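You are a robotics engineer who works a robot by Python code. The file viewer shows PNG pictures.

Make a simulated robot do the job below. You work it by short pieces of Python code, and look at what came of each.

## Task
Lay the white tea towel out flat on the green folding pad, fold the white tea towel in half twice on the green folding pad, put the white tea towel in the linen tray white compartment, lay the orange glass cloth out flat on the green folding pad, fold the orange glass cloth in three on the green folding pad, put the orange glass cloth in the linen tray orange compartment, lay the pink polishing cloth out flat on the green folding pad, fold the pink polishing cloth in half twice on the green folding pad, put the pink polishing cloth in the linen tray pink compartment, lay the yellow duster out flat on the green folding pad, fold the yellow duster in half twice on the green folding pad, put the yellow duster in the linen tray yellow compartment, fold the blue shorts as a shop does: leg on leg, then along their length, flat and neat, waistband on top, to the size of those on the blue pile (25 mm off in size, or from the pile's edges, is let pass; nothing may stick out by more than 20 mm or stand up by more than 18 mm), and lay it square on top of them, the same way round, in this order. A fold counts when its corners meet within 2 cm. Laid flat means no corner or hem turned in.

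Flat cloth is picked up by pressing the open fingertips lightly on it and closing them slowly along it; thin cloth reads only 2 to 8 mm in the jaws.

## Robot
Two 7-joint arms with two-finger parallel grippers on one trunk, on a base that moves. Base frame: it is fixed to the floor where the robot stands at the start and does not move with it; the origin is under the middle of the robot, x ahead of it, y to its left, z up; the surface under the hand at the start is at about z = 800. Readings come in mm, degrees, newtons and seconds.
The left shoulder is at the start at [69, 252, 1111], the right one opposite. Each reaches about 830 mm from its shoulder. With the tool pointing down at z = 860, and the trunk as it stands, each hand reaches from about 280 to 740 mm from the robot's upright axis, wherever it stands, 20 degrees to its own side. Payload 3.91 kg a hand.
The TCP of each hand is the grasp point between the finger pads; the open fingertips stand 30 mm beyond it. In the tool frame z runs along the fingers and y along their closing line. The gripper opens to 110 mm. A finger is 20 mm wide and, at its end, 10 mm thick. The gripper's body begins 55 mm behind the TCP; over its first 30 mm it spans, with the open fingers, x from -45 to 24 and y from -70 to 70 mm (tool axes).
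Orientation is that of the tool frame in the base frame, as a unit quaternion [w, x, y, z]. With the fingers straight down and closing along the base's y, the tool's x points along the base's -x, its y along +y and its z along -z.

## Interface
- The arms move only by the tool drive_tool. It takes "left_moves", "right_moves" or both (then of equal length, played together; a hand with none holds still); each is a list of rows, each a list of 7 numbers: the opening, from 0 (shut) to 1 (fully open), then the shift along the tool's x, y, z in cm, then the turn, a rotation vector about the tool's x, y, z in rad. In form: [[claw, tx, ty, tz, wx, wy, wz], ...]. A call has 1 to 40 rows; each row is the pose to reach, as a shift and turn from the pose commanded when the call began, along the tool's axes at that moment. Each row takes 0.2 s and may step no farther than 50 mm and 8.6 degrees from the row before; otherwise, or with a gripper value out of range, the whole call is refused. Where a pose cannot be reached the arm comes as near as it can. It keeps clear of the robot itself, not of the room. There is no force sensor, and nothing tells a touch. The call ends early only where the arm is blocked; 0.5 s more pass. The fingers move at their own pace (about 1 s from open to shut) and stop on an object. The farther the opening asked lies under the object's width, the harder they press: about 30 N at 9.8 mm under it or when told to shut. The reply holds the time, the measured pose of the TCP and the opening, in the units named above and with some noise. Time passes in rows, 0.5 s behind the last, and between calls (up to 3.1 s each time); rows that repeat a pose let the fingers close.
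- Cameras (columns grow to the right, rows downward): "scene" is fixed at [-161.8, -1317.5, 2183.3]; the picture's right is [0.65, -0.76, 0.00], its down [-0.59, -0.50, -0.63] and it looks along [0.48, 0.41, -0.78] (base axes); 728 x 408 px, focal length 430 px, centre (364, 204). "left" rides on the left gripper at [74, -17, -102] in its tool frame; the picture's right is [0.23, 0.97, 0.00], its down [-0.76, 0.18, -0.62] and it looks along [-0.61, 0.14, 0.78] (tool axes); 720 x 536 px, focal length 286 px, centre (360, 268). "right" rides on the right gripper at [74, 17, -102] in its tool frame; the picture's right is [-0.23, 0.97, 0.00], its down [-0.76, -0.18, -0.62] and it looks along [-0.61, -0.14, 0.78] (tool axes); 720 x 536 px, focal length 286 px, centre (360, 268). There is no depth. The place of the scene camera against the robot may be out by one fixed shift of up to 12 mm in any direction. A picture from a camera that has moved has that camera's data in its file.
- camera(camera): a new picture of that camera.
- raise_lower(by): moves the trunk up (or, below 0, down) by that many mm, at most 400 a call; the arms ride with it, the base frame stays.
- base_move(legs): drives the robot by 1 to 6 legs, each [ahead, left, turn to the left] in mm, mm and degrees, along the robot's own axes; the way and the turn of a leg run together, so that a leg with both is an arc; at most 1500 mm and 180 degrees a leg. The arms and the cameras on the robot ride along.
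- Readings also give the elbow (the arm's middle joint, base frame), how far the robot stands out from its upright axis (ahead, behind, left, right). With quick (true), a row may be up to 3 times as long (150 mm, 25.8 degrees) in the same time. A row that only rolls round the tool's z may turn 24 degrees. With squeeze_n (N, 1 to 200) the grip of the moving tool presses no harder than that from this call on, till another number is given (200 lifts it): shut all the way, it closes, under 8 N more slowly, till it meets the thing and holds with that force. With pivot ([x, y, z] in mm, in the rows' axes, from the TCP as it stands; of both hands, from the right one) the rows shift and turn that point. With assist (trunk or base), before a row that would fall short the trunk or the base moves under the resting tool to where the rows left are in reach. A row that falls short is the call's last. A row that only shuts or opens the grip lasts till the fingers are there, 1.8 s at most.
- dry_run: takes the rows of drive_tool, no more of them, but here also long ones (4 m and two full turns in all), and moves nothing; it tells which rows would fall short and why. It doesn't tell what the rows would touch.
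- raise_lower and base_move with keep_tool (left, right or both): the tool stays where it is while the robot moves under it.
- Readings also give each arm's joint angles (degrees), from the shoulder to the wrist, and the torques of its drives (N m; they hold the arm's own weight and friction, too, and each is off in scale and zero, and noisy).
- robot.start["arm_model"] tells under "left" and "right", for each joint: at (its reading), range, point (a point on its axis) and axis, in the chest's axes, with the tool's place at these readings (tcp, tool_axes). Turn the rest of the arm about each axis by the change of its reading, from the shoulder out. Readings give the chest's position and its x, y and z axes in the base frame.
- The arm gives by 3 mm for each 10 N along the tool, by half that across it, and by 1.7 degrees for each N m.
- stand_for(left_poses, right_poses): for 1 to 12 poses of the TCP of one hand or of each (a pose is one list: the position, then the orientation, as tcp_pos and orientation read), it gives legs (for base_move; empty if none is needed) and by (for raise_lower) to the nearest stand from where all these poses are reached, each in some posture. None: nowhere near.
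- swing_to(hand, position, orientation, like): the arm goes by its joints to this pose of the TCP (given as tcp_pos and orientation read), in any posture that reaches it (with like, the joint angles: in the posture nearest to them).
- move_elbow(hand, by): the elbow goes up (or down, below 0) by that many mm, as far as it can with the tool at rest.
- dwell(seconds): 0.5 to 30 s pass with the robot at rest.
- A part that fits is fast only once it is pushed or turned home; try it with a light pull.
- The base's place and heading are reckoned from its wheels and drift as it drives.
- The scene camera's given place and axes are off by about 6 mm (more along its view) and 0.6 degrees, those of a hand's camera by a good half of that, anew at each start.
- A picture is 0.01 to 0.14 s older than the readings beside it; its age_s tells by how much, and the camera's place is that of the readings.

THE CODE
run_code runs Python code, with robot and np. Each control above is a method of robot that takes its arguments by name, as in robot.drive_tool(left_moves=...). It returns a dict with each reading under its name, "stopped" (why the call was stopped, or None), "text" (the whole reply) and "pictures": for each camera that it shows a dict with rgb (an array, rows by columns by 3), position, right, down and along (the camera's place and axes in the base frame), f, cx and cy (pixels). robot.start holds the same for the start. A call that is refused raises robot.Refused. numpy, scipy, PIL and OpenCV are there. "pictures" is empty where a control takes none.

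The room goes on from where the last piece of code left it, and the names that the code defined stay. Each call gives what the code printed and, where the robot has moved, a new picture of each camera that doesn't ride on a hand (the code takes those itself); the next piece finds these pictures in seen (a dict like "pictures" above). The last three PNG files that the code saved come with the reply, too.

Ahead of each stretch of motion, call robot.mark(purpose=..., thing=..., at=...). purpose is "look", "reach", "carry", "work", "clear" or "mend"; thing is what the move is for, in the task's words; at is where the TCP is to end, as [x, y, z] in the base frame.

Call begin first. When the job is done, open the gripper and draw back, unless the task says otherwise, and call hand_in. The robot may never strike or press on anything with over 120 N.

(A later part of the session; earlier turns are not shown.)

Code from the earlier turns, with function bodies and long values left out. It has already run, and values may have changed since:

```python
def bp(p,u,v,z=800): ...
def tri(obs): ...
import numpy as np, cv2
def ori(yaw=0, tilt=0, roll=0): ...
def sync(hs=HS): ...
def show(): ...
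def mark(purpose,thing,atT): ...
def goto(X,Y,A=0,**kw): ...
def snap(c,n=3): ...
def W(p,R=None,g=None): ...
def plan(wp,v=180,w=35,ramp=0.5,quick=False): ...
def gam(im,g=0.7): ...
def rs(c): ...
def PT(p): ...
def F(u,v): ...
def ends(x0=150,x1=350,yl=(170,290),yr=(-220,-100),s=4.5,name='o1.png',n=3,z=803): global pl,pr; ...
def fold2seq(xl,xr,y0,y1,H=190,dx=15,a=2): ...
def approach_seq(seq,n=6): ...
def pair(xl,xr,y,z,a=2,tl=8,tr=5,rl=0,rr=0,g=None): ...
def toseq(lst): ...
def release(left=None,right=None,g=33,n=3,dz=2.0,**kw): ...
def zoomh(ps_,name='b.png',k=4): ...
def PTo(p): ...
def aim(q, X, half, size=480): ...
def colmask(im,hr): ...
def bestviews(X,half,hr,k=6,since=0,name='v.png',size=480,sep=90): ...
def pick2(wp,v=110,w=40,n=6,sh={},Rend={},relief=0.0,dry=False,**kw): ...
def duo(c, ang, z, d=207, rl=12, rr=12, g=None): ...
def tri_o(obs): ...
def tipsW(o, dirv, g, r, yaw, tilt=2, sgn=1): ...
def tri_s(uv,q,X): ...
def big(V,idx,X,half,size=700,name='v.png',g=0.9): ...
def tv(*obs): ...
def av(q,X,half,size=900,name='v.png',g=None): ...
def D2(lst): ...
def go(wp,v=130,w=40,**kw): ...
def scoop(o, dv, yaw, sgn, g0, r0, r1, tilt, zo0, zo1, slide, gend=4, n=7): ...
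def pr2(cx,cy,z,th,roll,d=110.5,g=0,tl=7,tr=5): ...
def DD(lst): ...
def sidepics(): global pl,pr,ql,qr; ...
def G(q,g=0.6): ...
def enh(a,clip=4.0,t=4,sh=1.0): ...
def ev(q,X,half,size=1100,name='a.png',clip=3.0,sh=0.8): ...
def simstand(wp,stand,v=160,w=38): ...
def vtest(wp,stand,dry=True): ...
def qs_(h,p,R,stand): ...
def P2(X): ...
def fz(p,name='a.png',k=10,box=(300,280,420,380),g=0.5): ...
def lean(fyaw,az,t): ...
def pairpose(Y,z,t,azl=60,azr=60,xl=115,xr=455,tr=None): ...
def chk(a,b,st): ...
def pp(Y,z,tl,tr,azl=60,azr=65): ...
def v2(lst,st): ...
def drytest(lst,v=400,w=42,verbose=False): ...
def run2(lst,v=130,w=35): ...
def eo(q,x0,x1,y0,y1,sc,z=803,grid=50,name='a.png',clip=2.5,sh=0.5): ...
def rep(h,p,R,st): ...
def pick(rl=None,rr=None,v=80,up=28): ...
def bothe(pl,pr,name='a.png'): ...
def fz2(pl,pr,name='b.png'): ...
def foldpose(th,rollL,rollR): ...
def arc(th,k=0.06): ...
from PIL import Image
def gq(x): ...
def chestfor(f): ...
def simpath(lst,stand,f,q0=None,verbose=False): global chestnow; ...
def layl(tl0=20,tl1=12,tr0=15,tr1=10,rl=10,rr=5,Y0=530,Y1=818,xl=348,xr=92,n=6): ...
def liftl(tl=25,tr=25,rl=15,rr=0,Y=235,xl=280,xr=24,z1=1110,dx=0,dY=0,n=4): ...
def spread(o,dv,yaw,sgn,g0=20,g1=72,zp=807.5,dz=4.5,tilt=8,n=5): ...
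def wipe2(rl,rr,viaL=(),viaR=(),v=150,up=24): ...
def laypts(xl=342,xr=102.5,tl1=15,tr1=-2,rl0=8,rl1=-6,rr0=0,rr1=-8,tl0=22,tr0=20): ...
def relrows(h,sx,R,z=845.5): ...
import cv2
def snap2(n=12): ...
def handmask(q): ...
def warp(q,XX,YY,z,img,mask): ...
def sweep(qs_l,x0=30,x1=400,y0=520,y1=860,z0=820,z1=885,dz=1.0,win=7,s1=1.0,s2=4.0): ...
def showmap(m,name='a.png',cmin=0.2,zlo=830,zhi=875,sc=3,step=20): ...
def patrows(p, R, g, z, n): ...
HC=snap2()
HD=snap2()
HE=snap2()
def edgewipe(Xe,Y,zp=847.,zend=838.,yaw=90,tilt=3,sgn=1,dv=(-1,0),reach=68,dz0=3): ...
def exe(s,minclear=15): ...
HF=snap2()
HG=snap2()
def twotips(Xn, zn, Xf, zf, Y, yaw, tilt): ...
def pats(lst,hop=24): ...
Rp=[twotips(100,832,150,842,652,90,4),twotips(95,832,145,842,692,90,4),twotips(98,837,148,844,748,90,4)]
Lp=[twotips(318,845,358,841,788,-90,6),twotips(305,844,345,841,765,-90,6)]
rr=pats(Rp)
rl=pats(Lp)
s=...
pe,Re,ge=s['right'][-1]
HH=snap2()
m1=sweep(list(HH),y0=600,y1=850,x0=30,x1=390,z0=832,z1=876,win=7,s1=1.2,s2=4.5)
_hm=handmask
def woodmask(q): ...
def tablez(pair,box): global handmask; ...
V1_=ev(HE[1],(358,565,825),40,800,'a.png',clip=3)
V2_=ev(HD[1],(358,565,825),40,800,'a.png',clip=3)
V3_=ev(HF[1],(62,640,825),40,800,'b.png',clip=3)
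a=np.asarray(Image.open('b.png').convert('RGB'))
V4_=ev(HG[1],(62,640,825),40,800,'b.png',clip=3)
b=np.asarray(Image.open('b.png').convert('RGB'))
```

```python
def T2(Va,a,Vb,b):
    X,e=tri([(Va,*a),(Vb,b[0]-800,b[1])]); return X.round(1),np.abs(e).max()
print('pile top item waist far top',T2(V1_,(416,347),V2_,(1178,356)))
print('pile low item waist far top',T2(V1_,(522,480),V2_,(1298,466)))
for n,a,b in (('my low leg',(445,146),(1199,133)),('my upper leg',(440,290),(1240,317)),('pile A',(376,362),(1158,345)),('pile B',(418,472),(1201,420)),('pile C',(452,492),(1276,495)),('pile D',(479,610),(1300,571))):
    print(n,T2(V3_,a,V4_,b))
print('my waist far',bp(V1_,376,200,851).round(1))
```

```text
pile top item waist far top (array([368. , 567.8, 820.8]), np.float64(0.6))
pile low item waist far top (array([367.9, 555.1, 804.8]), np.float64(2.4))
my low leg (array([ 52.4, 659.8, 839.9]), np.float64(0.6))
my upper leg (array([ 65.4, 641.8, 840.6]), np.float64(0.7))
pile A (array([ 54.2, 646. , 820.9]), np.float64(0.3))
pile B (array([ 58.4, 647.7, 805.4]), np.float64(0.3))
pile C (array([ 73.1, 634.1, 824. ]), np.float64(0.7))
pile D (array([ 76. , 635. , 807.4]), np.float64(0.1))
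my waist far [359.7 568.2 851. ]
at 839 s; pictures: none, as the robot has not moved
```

```python
mark('clear','blue shorts',(210,835,935))
go({'left':[W((215,832,935),ori(-90,6,0),70)],'right':[W((62,690,935),ori(90,3,-4),70)]},v=130,w=38)
sync(['left','right'])
HI=snap2()
m1=sweep([HI[0],HI[1],HH[0],HH[1]],y0=620,y1=850,x0=30,x1=390,z0=834,z1=876,win=6,s1=1.2,s2=4.5); showmap(m1,'a.png',cmin=0.12,step=10,sc=3)
ims=[]
for q in (HI[0],HI[1]):
    eo(q,30,210,680,860,4,z=858,name='b.png',grid=20,clip=3); ims.append(np.asarray(Image.open('b.png').convert('RGB')))
Image.fromarray(np.hstack(ims)).save('b.png')
Image.fromarray(np.hstack([enh(gam(q['rgb'][::-1,::-1],0.6),2,4,0.3) for q in HI])).save('c.png')
```

```text
sim [ 0.3 91.4]
DRY 8 every row is in reach
left tip [216.9 832.1 935.2] err [1.8 0.1 0.2] ang 0.2 gap 70.1 q [111  46 -74 117  92 -96 -12]
right tip [ 61.7 689.8 934.8] err [-0.4 -0.2 -0.2] ang 0.2 gap 69.8 q [114  11 -79 125  88 -99  16]
robot [-254.2  719.1   -7.5] chest 1122.7 t 841.1 stopped None
at 841 s; pictures: scene, a.png, b.png, c.png
```

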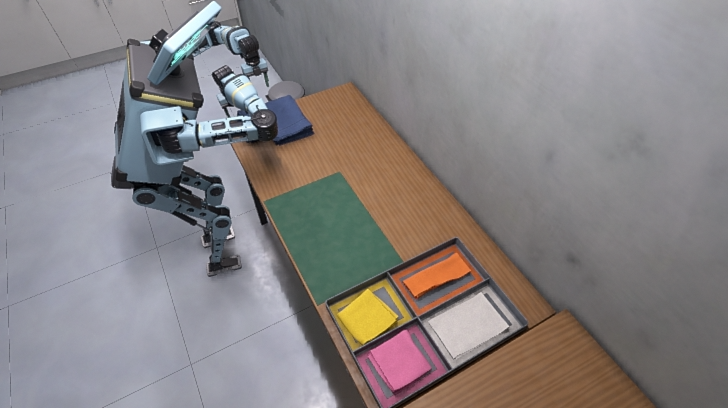

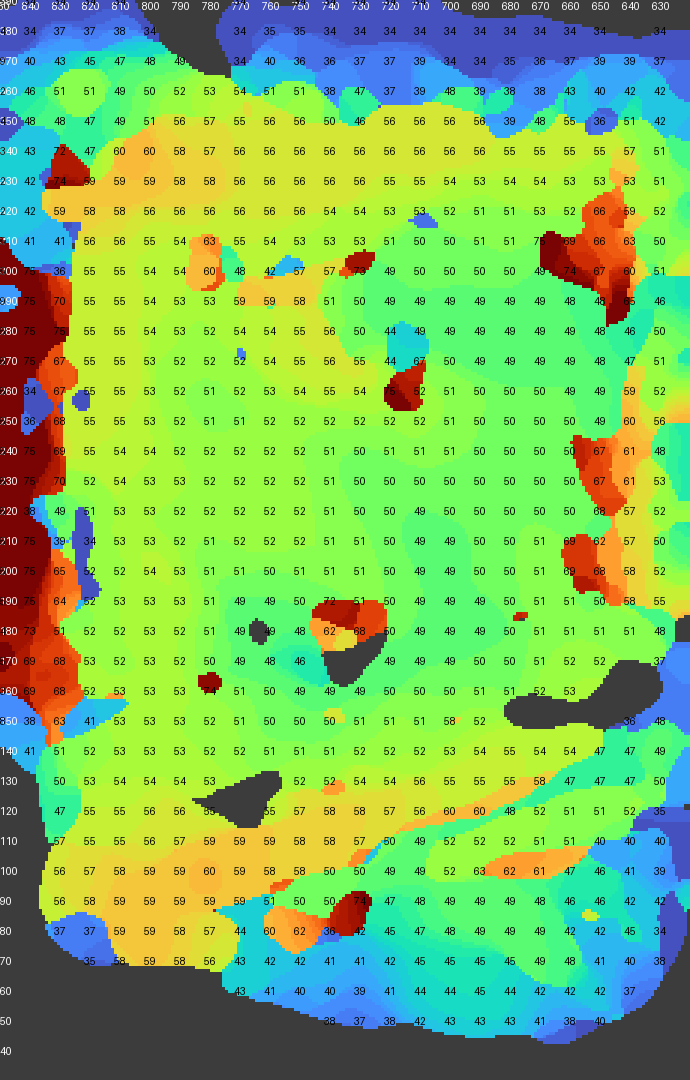

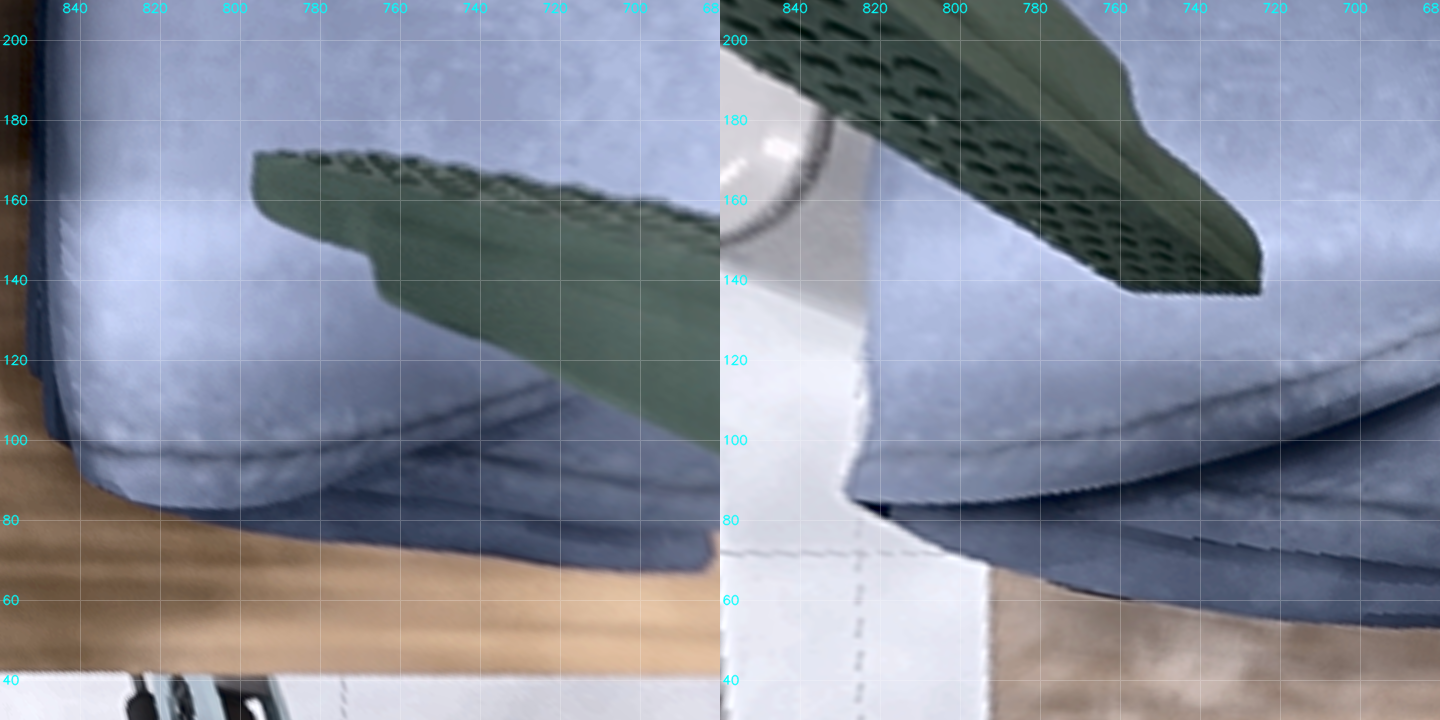

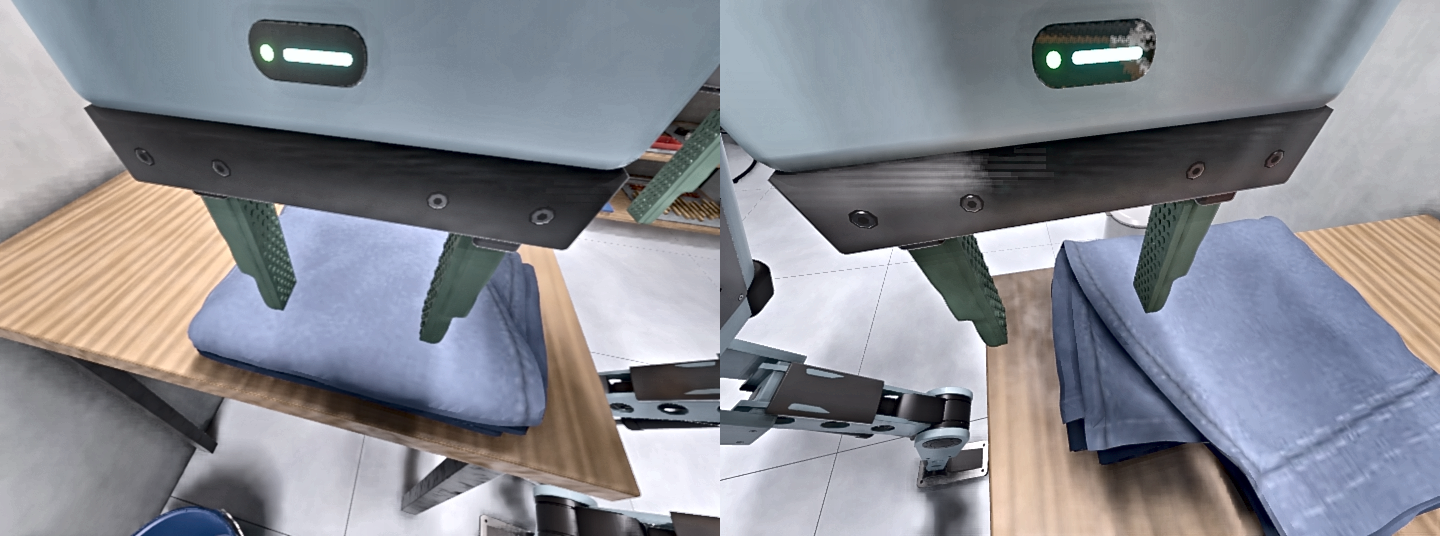

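```python
mark('clear','blue shorts',(-10,832,935))
goto(-480,719,-7.5)
show()
ps=snap('scene',12); qs=PT(ps)
V=ev(qs,(220,690,840),220,900,'a.png',clip=2)
eo(qs,-40,720,-760,-240,1.6,z=812,name='b.png',grid=100,clip=2)
HJ=snap2(4)
Image.fromarray(np.hstack([enh(gam(q['rgb'][::-1,::-1],0.6),2,4,0.3) for q in HJ])).save('c.png')
```

```text
left tip [-14.3 833.5 936. ] err [0. 0. 0.] ang 0.0 gap 70.1 q [111  46 -74 117  92 -96 -12]
right tip [-166.9  689.4  934.4] err [0. 0. 0.] ang 0.0 gap 69.8 q [114  11 -79 125  88 -99  16]
robot [-487.2  714.7   -7.7] chest 1123.8 t 843.1 stopped None
at 843 s; pictures: scene, a.png, b.png, c.png
```

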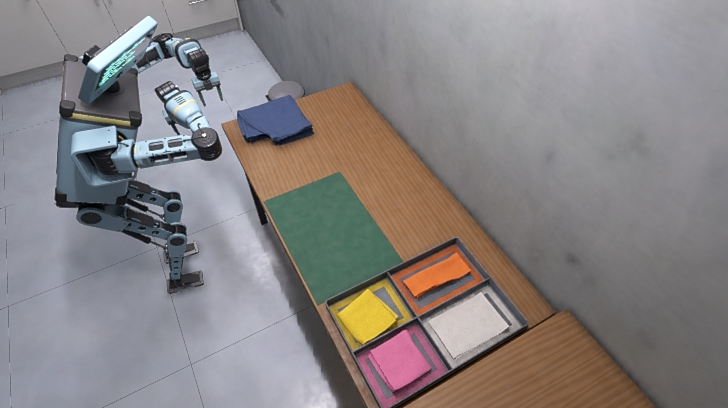

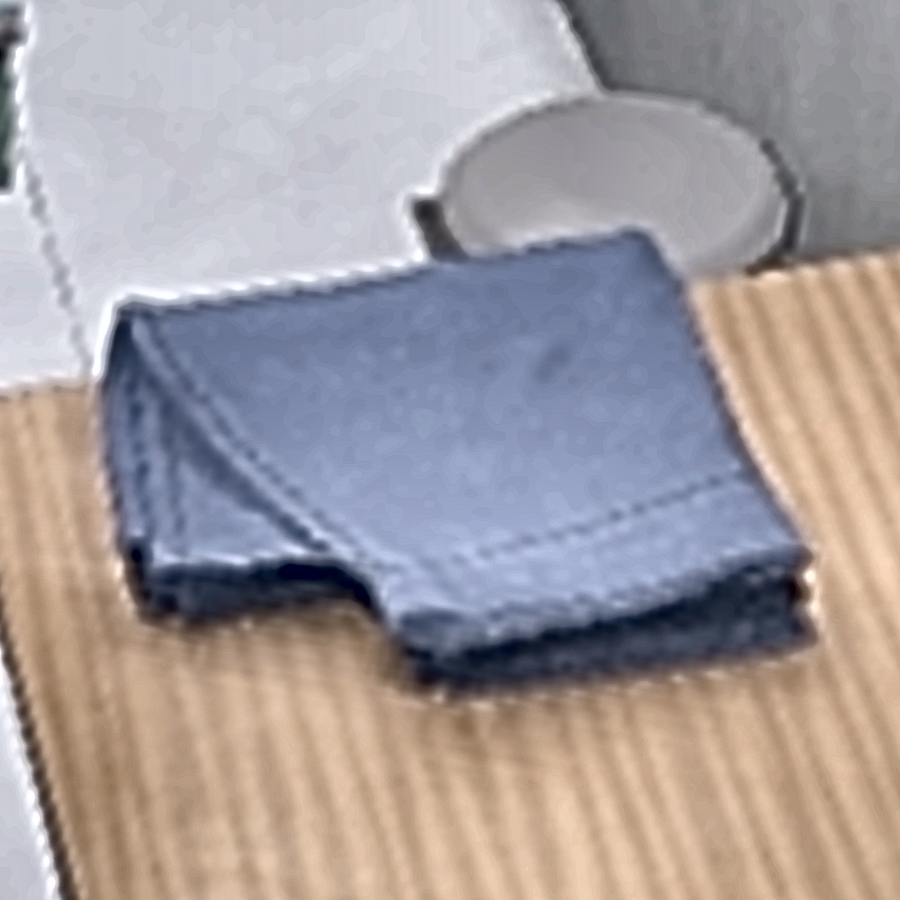

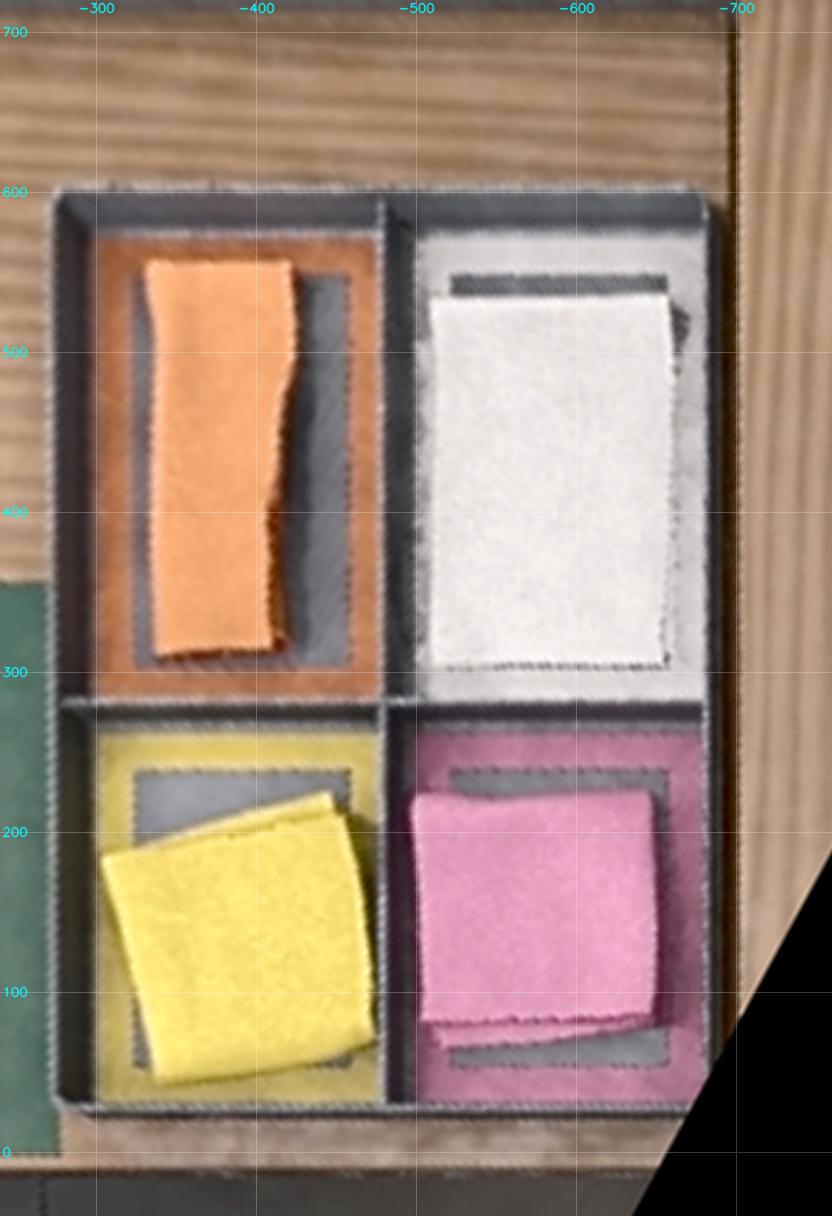

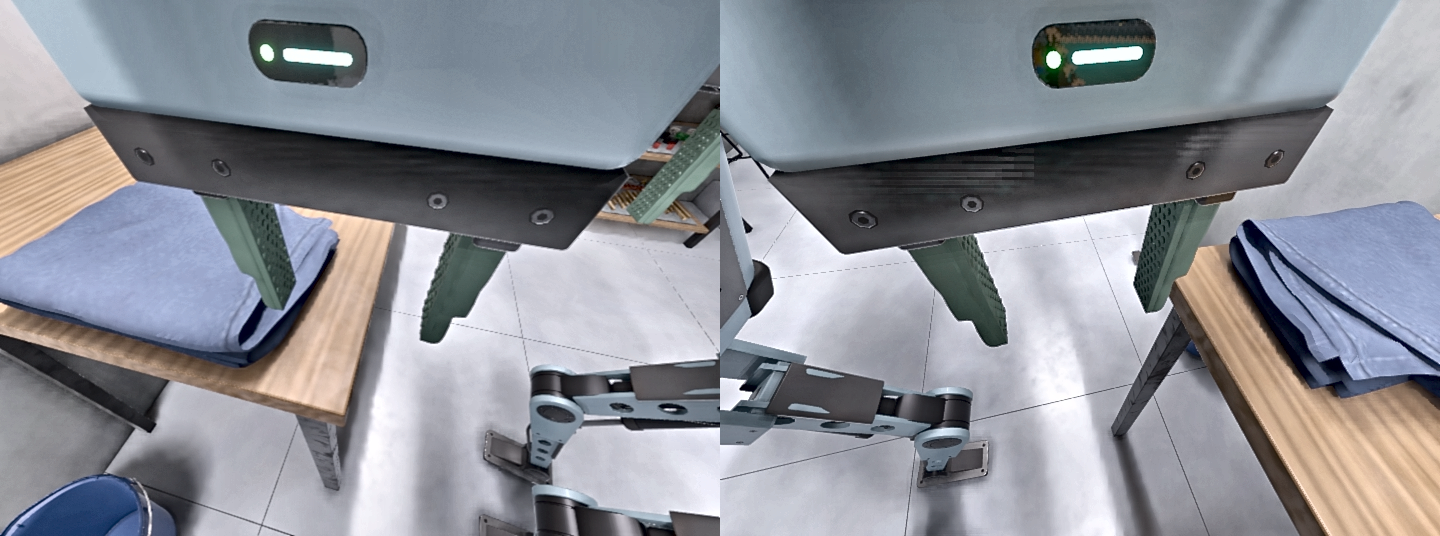

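Request:
hand_in()

```text
Handed in.
```

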